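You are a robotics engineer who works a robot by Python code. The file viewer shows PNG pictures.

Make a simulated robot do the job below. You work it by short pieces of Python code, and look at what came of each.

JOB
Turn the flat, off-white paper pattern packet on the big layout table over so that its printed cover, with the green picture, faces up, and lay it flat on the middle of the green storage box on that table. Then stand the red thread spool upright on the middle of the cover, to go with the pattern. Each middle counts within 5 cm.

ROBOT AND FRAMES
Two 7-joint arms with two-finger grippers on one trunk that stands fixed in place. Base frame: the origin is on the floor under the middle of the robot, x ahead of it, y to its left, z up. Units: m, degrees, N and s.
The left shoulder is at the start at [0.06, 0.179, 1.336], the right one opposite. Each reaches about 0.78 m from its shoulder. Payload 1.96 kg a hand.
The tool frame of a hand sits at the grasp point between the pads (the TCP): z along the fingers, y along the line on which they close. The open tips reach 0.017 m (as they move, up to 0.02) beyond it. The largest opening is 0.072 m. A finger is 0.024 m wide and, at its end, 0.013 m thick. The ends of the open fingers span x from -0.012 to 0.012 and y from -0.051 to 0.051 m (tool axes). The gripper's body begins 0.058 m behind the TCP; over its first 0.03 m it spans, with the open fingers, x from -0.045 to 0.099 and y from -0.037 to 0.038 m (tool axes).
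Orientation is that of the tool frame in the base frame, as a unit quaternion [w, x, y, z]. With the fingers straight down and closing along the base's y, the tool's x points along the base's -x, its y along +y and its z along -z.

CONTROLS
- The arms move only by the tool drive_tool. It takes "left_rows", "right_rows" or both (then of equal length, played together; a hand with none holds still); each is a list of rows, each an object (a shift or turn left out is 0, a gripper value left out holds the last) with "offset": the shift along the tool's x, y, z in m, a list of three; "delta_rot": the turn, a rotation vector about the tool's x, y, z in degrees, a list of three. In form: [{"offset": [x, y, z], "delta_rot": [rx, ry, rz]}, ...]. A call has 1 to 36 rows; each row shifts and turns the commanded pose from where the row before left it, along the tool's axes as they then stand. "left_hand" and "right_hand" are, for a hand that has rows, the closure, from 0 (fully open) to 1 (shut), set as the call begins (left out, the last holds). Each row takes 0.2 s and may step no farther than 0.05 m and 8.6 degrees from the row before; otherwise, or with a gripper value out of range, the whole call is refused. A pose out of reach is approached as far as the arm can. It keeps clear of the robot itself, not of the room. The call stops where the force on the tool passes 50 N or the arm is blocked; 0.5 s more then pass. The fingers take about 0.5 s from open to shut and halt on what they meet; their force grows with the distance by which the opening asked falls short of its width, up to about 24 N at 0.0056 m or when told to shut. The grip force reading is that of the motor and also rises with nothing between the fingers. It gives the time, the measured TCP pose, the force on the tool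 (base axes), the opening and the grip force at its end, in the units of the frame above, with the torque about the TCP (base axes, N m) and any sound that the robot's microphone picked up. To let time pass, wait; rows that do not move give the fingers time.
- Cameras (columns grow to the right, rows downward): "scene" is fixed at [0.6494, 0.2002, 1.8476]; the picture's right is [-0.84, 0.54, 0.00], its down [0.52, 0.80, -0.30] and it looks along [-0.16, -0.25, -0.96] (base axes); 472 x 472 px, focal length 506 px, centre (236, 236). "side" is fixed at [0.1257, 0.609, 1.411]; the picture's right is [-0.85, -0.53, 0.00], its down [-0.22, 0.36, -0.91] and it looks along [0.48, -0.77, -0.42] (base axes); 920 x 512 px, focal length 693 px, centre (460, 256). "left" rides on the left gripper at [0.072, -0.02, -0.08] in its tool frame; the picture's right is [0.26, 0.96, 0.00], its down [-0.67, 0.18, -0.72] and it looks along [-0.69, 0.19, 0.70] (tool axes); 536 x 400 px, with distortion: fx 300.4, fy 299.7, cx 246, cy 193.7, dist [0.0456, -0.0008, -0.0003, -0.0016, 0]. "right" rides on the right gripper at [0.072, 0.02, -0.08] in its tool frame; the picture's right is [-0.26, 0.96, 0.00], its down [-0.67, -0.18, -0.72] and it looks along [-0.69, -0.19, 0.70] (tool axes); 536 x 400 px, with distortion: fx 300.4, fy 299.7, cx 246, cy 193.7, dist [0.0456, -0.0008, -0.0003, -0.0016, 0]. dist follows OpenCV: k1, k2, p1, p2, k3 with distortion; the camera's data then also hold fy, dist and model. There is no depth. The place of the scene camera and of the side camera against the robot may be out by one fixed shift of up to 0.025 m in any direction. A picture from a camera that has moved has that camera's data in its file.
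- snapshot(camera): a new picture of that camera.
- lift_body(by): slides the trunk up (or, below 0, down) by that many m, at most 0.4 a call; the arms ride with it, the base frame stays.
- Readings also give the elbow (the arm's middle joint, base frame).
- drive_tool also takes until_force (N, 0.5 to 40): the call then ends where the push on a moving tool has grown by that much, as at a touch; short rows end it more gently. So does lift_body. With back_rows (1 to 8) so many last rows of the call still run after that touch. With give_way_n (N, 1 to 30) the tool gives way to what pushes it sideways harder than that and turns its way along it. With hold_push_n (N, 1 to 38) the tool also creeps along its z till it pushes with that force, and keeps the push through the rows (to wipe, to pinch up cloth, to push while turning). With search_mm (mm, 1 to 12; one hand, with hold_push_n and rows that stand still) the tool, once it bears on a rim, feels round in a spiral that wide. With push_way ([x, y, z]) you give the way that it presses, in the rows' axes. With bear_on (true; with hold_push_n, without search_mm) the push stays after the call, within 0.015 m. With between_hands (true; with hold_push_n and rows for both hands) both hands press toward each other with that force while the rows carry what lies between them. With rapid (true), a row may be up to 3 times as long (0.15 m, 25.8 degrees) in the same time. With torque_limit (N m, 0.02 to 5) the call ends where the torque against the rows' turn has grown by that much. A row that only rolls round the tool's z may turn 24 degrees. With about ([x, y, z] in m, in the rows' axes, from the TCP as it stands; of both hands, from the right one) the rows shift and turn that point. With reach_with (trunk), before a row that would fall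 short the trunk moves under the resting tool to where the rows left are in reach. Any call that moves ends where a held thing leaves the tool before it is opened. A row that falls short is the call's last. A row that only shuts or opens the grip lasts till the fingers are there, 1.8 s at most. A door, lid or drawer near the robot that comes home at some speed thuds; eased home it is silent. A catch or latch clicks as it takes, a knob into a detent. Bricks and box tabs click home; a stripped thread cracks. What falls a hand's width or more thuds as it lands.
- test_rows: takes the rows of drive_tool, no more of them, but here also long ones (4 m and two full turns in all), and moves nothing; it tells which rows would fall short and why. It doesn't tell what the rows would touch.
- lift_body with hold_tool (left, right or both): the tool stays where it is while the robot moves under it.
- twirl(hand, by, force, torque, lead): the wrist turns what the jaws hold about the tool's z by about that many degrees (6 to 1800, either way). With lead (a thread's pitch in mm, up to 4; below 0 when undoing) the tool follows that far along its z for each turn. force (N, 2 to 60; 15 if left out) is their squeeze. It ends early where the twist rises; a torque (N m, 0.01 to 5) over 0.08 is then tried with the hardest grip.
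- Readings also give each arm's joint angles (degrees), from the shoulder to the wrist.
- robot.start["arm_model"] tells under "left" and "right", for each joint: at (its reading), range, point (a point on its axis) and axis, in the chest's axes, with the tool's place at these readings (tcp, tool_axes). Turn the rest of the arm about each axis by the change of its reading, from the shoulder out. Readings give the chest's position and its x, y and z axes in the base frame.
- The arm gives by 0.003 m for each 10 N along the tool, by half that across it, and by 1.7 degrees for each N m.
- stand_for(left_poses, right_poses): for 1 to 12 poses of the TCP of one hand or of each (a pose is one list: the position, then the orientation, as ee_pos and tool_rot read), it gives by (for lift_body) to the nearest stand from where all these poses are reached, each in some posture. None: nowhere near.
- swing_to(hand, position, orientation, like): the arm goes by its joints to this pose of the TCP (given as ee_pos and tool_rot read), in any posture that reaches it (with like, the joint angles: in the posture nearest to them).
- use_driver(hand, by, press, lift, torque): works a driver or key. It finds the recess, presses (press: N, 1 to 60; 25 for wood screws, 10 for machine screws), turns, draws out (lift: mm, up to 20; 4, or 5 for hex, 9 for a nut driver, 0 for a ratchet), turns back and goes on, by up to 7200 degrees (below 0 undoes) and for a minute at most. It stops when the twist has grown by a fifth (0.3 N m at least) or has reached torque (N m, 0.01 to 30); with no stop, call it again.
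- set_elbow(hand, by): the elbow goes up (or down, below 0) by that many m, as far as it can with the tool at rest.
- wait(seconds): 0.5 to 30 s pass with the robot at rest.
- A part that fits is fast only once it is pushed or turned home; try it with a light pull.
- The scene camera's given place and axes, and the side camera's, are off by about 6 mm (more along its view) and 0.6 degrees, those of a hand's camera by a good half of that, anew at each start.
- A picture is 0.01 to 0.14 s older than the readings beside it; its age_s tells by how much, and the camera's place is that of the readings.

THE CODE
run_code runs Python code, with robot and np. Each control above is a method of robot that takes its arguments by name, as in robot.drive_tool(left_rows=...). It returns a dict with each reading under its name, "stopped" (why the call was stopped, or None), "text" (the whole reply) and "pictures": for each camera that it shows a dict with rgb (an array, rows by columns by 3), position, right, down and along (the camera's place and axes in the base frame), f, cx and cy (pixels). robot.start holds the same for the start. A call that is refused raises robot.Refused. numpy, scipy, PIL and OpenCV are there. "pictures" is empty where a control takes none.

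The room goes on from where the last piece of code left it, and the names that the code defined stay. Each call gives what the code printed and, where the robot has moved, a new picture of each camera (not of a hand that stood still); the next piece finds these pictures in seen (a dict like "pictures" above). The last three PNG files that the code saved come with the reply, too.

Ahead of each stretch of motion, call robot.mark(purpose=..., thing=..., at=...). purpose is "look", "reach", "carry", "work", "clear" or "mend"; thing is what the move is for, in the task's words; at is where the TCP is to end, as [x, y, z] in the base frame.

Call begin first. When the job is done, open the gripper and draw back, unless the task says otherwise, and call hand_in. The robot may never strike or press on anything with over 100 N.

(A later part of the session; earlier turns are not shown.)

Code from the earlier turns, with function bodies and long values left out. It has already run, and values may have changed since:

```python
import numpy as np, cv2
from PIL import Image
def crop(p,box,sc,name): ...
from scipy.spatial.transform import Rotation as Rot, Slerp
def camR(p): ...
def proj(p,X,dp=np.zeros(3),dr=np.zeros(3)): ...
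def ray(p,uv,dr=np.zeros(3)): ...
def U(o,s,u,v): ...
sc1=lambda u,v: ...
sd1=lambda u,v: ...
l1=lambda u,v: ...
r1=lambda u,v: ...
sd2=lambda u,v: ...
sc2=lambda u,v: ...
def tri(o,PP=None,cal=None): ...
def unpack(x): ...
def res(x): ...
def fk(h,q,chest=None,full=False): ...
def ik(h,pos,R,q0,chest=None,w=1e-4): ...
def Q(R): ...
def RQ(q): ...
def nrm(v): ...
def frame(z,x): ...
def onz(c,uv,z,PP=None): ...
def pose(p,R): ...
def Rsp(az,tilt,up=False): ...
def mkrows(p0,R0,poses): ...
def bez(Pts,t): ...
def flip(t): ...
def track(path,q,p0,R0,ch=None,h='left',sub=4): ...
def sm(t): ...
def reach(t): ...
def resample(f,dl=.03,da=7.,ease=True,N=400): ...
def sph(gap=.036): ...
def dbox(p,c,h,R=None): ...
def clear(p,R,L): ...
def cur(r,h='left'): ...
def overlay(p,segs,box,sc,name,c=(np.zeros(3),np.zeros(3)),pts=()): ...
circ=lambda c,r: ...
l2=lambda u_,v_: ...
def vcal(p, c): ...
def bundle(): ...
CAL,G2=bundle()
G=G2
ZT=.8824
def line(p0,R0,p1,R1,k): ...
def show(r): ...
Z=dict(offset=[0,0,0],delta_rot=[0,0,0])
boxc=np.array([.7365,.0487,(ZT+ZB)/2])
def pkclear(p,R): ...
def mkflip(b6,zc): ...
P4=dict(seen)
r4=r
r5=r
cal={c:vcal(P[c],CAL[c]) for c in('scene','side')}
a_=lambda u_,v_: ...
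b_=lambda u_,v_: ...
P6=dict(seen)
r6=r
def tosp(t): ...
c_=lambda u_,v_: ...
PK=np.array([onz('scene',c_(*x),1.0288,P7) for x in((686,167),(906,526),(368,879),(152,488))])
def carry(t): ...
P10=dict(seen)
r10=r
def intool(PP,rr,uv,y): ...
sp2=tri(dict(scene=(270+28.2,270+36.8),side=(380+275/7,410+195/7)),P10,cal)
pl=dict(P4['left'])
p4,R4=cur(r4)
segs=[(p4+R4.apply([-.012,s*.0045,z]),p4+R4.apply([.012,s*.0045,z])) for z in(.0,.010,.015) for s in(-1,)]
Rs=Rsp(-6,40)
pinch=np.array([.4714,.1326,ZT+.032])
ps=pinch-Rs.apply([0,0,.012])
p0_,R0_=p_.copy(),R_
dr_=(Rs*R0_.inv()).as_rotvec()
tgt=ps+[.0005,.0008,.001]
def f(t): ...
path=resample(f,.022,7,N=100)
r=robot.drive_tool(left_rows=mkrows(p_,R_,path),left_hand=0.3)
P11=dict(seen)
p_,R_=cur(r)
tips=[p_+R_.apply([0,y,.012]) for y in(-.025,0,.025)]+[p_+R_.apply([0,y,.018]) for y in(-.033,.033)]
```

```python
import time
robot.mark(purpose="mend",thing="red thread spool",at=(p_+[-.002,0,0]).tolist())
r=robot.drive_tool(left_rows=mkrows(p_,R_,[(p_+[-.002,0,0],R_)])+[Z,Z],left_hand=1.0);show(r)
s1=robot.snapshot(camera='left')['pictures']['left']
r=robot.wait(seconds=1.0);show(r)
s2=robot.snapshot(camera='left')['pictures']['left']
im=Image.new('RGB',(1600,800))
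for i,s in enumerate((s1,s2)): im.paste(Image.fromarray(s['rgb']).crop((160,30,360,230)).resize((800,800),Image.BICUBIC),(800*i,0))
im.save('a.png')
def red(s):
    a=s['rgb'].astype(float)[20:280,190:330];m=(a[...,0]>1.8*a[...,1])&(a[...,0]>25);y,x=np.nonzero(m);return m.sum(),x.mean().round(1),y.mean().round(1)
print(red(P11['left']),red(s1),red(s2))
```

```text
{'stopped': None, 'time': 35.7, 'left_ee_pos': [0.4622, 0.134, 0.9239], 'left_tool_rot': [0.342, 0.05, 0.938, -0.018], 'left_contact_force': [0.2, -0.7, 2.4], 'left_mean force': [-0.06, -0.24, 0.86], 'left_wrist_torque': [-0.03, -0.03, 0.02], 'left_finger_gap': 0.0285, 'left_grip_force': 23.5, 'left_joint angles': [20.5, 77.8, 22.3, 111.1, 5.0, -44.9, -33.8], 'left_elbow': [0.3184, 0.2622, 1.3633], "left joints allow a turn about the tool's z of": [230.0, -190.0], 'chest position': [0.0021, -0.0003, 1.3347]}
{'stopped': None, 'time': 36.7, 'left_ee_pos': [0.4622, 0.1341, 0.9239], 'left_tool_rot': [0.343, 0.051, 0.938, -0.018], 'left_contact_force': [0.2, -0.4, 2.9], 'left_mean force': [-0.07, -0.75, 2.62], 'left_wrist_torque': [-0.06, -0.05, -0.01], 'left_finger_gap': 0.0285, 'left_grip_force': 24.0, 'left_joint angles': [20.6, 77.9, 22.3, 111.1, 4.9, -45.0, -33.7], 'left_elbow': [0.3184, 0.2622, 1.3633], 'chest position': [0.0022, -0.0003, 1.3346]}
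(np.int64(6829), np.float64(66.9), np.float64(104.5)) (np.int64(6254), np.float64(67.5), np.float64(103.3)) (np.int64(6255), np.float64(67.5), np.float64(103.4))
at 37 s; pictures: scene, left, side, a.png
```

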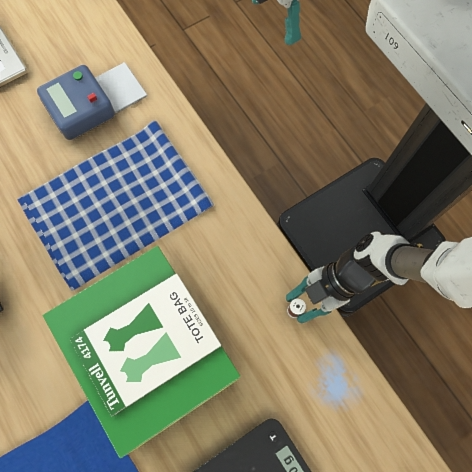

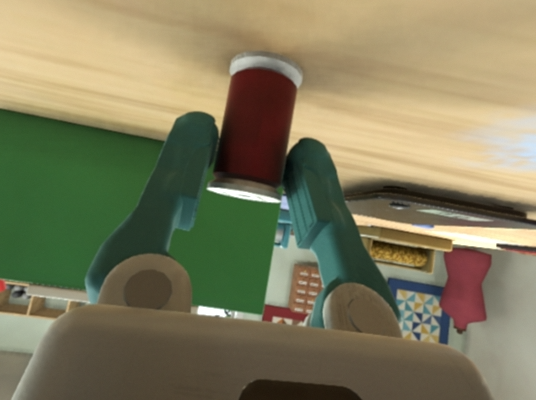

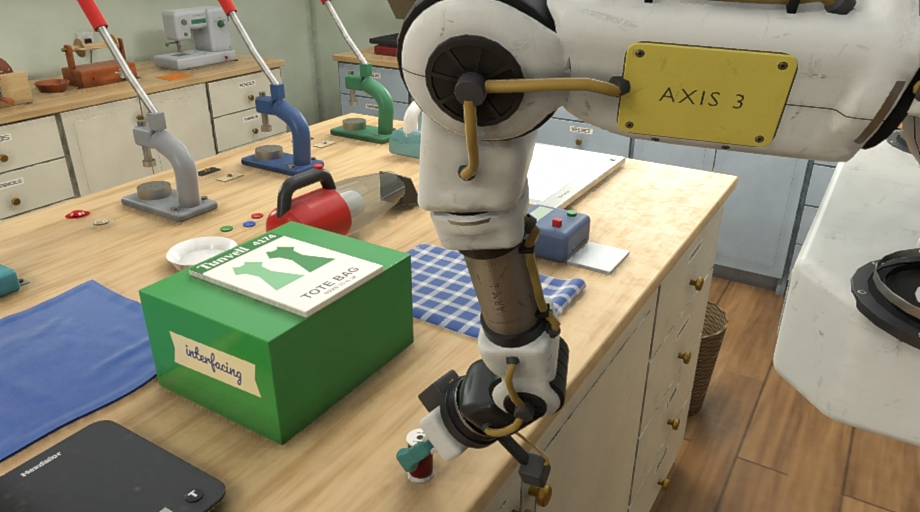

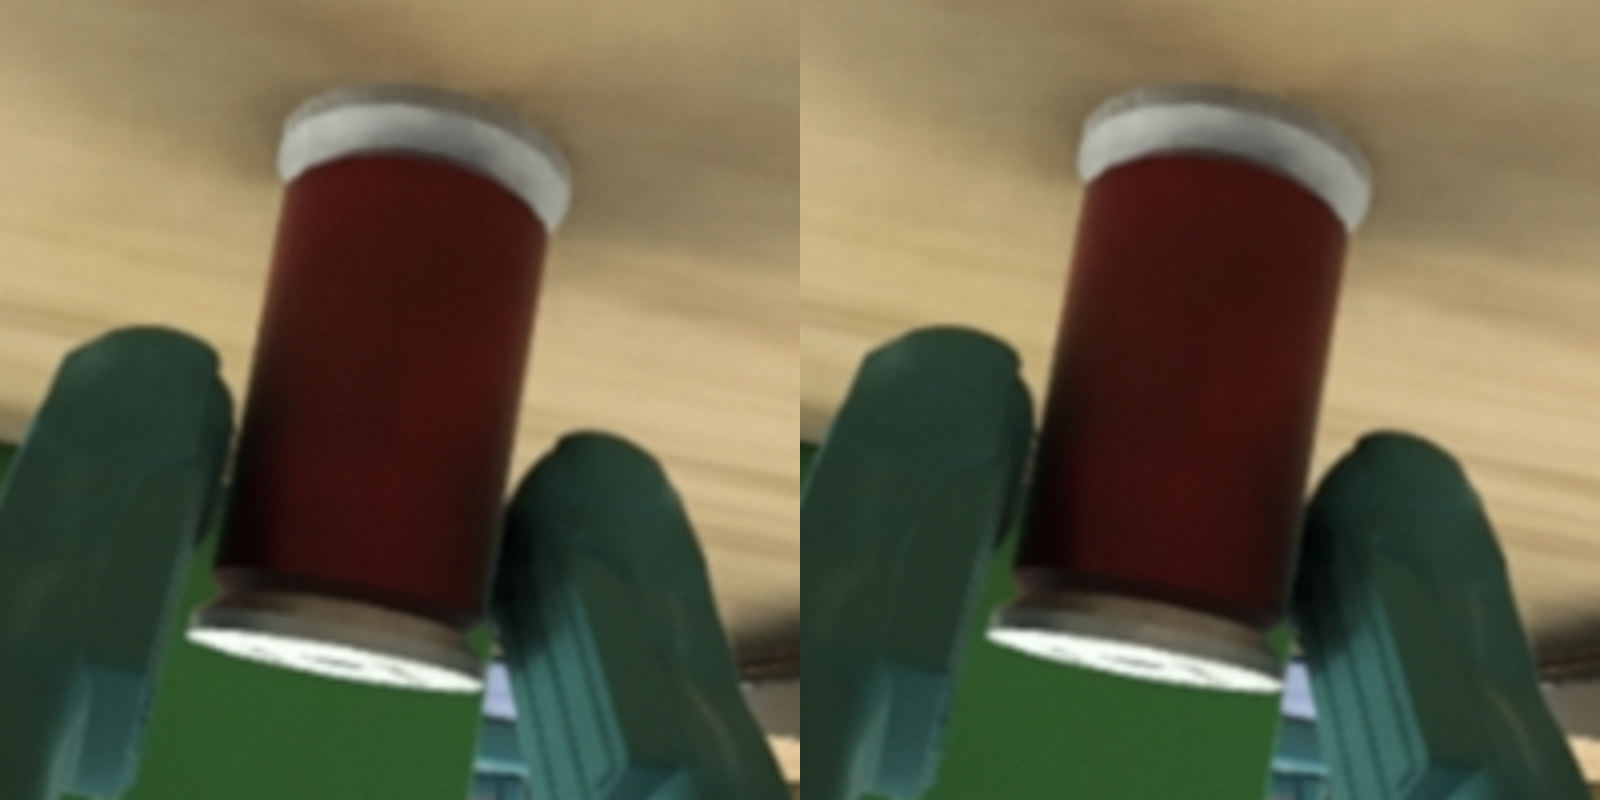

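```python
r12=r
p_,R_=cur(r);pgr,Rgr=p_.copy(),R_
h=p_[2]-ZT
pt=np.array([.718,.0545,1.0288+h]);pab2=pt+[0,0,.014];print(pt)
Rs2=Rot.from_euler('z',-5,degrees=True)*Rgr
p1_=pgr+[0,0,.02]
def carry(t): return bez([p1_,p1_+[0,0,.12],[.52,.12,1.16],pab2+[-.01,.003,.06],pab2],t),Rot.from_euler('z',-5*t,degrees=True)*Rgr
path=resample(carry,.028,7,N=150);print(len(path))
tt=robot.test_rows(left_rows=mkrows(p_,R_,[(p1_,Rgr)]+path+[(pt-[0,0,.004],Rs2)]));print(tt['text'])
if tt['text'].startswith('every'):
    robot.mark(purpose="carry",thing="red thread spool",at=pt.tolist())
    r=robot.drive_tool(left_rows=mkrows(p_,R_,line(p_,R_,p1_,Rgr,3)));show(r)
    s3=robot.snapshot(camera='left')['pictures']['left'];print(red(s3))
    if r['stopped'] is None and abs(r['left_finger_gap']-.0285)<.0005 and abs(red(s3)[2]-red(s2)[2])<4:
        r=robot.drive_tool(left_rows=mkrows(p1_,Rgr,path));show(r)
```

```text
[0.718  0.0545 1.0703]
17
every row is in reach
{'stopped': None, 'time': 37.6, 'left_ee_pos': [0.4622, 0.133, 0.9459], 'left_tool_rot': [0.342, 0.05, 0.938, -0.017], 'left_contact_force': [-0.3, 0.1, 0.0], 'left_wrist_torque': [0.0, -0.02, -0.02], 'left_finger_gap': 0.0285, 'left_grip_force': 23.2, 'left_joint angles': [20.8, 73.5, 22.9, 114.5, 6.7, -44.3, -33.9], 'left_elbow': [0.3153, 0.2638, 1.3793], "left joints allow a turn about the tool's z of": [240.0, -200.0], 'chest position': [0.0023, -0.0002, 1.3346]}
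(np.int64(6350), np.float64(67.4), np.float64(103.6))
{'stopped': None, 'time': 42.1, 'left_ee_pos': [0.7188, 0.0539, 1.0836], 'left_tool_rot': [0.344, 0.091, 0.934, -0.032], 'left_contact_force': [0.8, 0.4, -1.1], 'left_wrist_torque': [-0.01, 0.02, -0.02], 'left_finger_gap': 0.0285, 'left_grip_force': 23.3, 'left_joint angles': [-20.0, 75.6, -20.6, 50.6, 44.6, 18.0, -27.3], 'left_elbow': [0.3159, 0.0988, 1.3706], "left joints allow a turn about the tool's z of": [200.0, -210.0], 'chest position': [0.0026, -0.0012, 1.3347]}
at 42 s; pictures: scene, left, side
```

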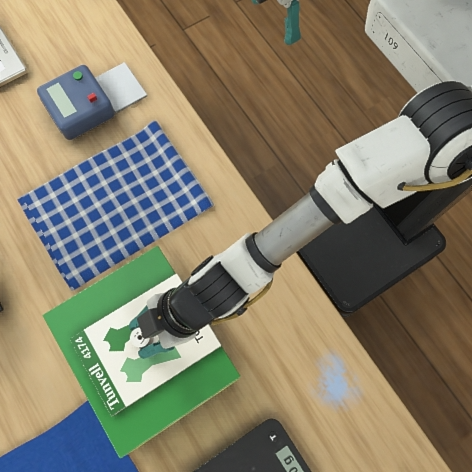

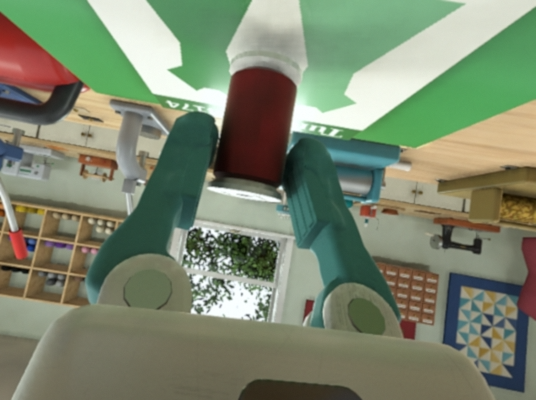

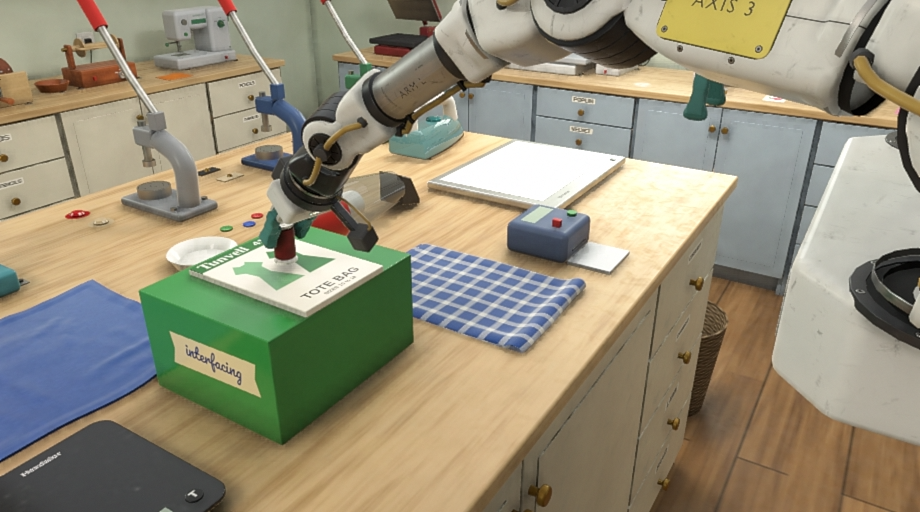

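```python
p_,R_=cur(r)
robot.mark(purpose="carry",thing="red thread spool",at=pt.tolist())
dz=[.004,.008,.0105,.012,.0135,.015,.0165,.018]
r=robot.drive_tool(left_rows=mkrows(p_,R_,[(p_-[0,0,d],R_) for d in dz]),until_force=2.5);show(r)
```

```text
{'stopped': "stopped in row 6 (left hand): the force on the tool changed by as much as was asked; the commanded pose now lies on the row's line, as far along as the tool got", 'time': 43.8, 'left_ee_pos': [0.7189, 0.056, 1.0736], 'left_tool_rot': [0.344, 0.09, 0.934, -0.032], 'left_contact_force': [-0.1, 0.5, 0.8], 'left_wrist_torque': [-0.01, 0.01, -0.01], 'left_finger_gap': 0.0285, 'left_grip_force': 24.2, 'left_joint angles': [-19.4, 76.7, -19.6, 50.2, 44.6, 17.0, -28.0], 'left_elbow': [0.3161, 0.1, 1.3672], "left joints allow a turn about the tool's z of": [200.0, -210.0], 'chest position': [0.0026, -0.0012, 1.3347]}
at 44 s; pictures: scene, left, side
```

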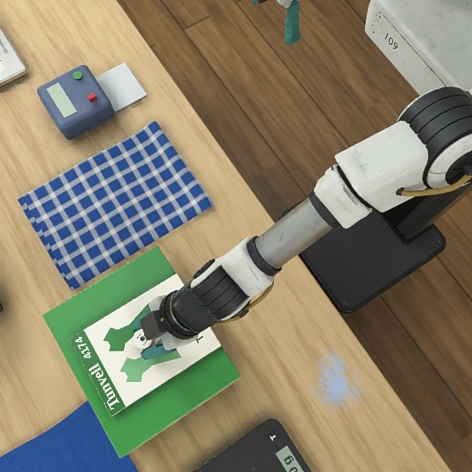

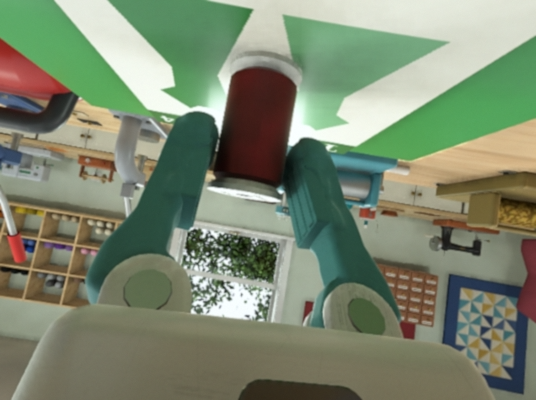

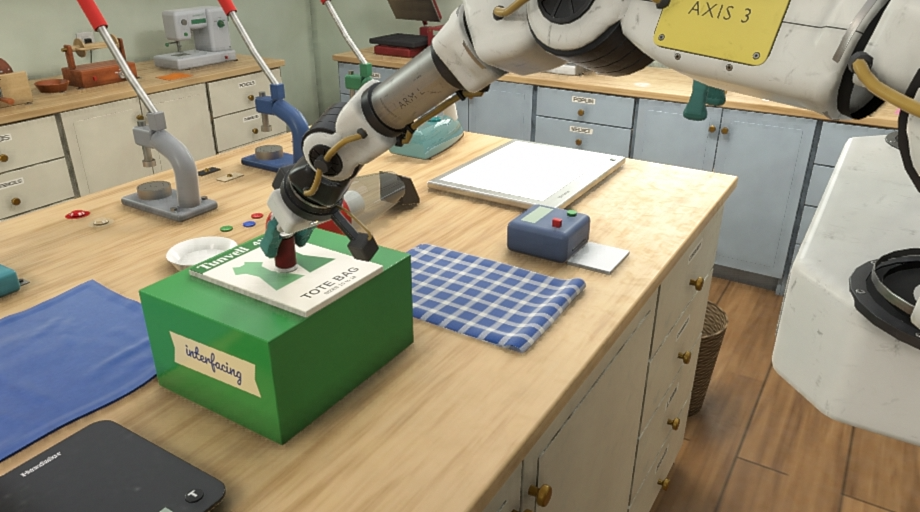

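```python
p_,R_=cur(r)
pend=p_+R_.apply([0,0,-.15])+[-.03,0,.0]
robot.mark(purpose="clear",thing="red thread spool",at=pend.tolist())
r=robot.drive_tool(left_rows=[Z],left_hand=0.0);show(r)
p_,R_=cur(r)
if r['left_finger_gap']>.05:
    p0_,R0_=p_.copy(),R_
    path=resample(lambda t:(bez([p0_,p0_+R0_.apply([0,0,-.08]),pend],t),R0_),.03,7,N=60)
    r=robot.drive_tool(left_rows=mkrows(p_,R_,path));show(r)
```

```text
{'stopped': None, 'time': 45.0, 'left_ee_pos': [0.7181, 0.0558, 1.0734], 'left_tool_rot': [0.343, 0.091, 0.934, -0.032], 'left_contact_force': [-0.2, 0.2, 0.3], 'left_mean force': [0.17, 0.06, 0.18], 'left_wrist_torque': [0.0, 0.03, 0.01], 'left_finger_gap': 0.0719, 'left_grip_force': 0.1, 'left_joint angles': [-19.7, 76.8, -20.1, 50.0, 44.4, 17.4, -27.5], 'left_elbow': [0.3161, 0.0976, 1.3661], "left joints allow a turn about the tool's z of": [200.0, -210.0], 'chest position': [0.0027, -0.0011, 1.3347]}
{'stopped': None, 'time': 47.1, 'left_ee_pos': [0.593, 0.0745, 1.1888], 'left_tool_rot': [0.343, 0.091, 0.934, -0.032], 'left_contact_force': [0.9, -0.2, 0.5], 'left_wrist_torque': [-0.03, 0.01, -0.03], 'left_finger_gap': 0.0719, 'left_grip_force': 0.0, 'left_joint angles': [-16.0, 34.7, -5.8, 102.6, 42.7, 3.3, -40.5], 'left_elbow': [0.236, 0.131, 1.5381], "left joints allow a turn about the tool's z of": [240.0, -240.0], 'chest position': [0.0021, -0.001, 1.3347]}
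at 47 s; pictures: scene, left, side
```

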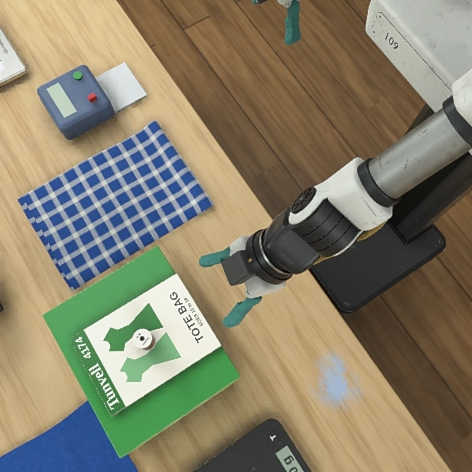

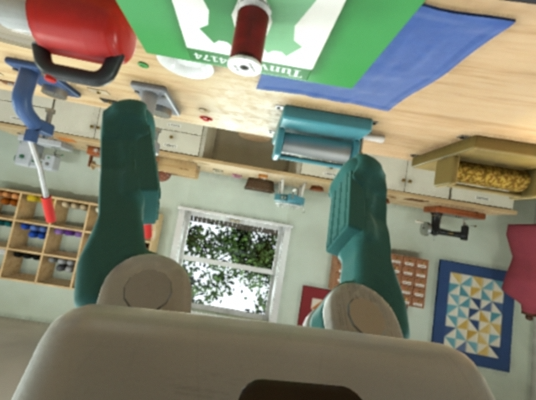

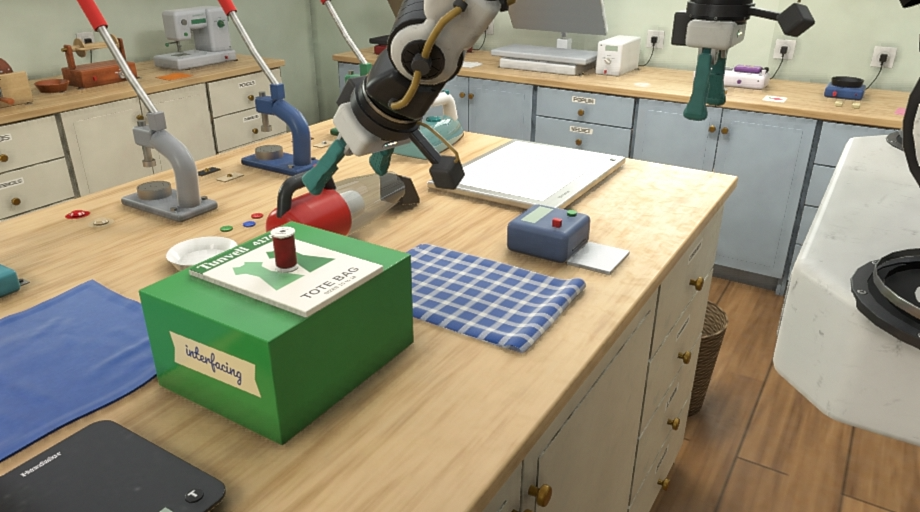

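```python
PF=dict(seen)
spf=tri(dict(scene=(142.3,339.0),side=(283.7,231.7)),PF,cal)
print('spool top',spf,'to cover middle',np.linalg.norm((spf-PK.mean(0))[:2]),'packet to box middle',np.linalg.norm((PK.mean(0)-boxc)[:2]))
bx=[G[k] for k in('bNR','bNL','bFL','bFR')]
segs=[(PK[i],PK[(i+1)%4]) for i in range(4)]+[(bx[i],bx[(i+1)%4]) for i in range(4)]
overlay(PF['scene'],segs,(30,230,260,470),4,'a.png',cal['scene'],[spf,PK.mean(0)])
overlay(PF['side'],segs,(120,200,440,460),3,'b.png',cal['side'],[spf,PK.mean(0)])
```

```text
spool top [0.7227 0.0518 1.0795] to cover middle 0.0025295376359897345 packet to box middle 0.012006587696200978
at 47 s; pictures: a.png, b.png
```

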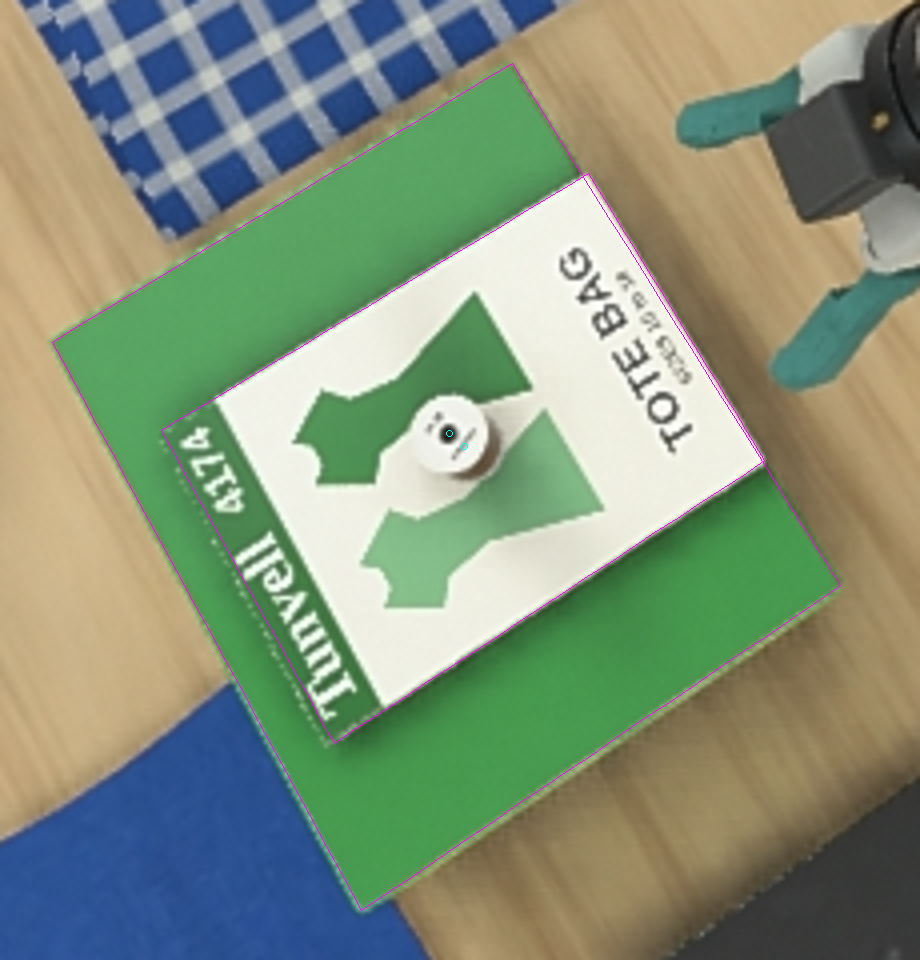

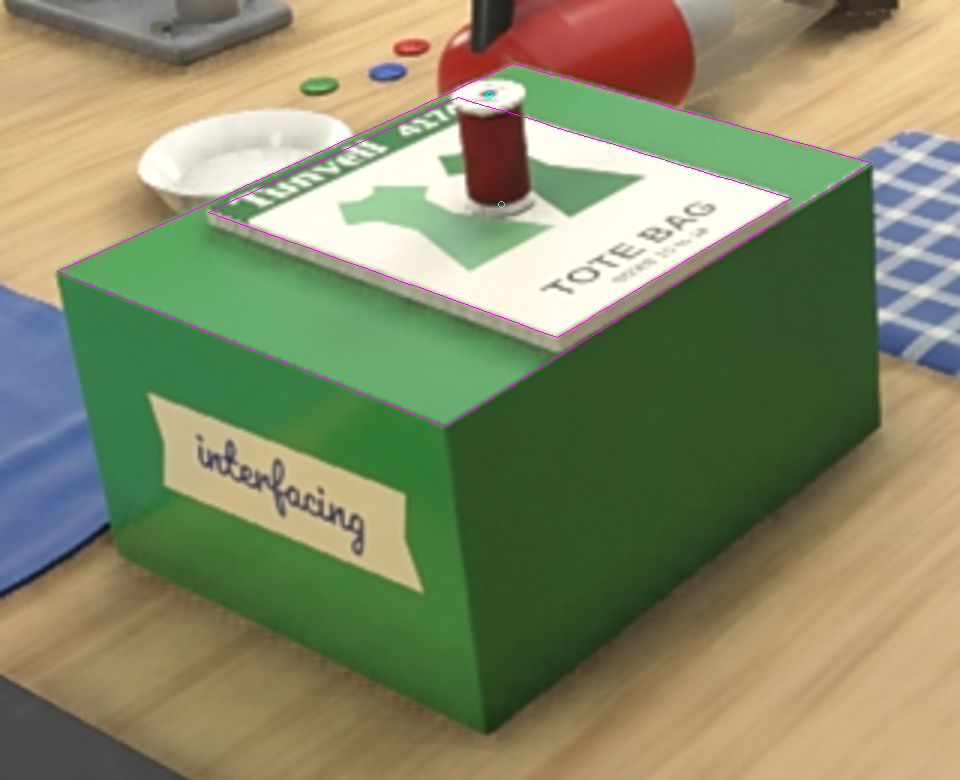

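Request:
hand_in()

```text
Handed in.
```

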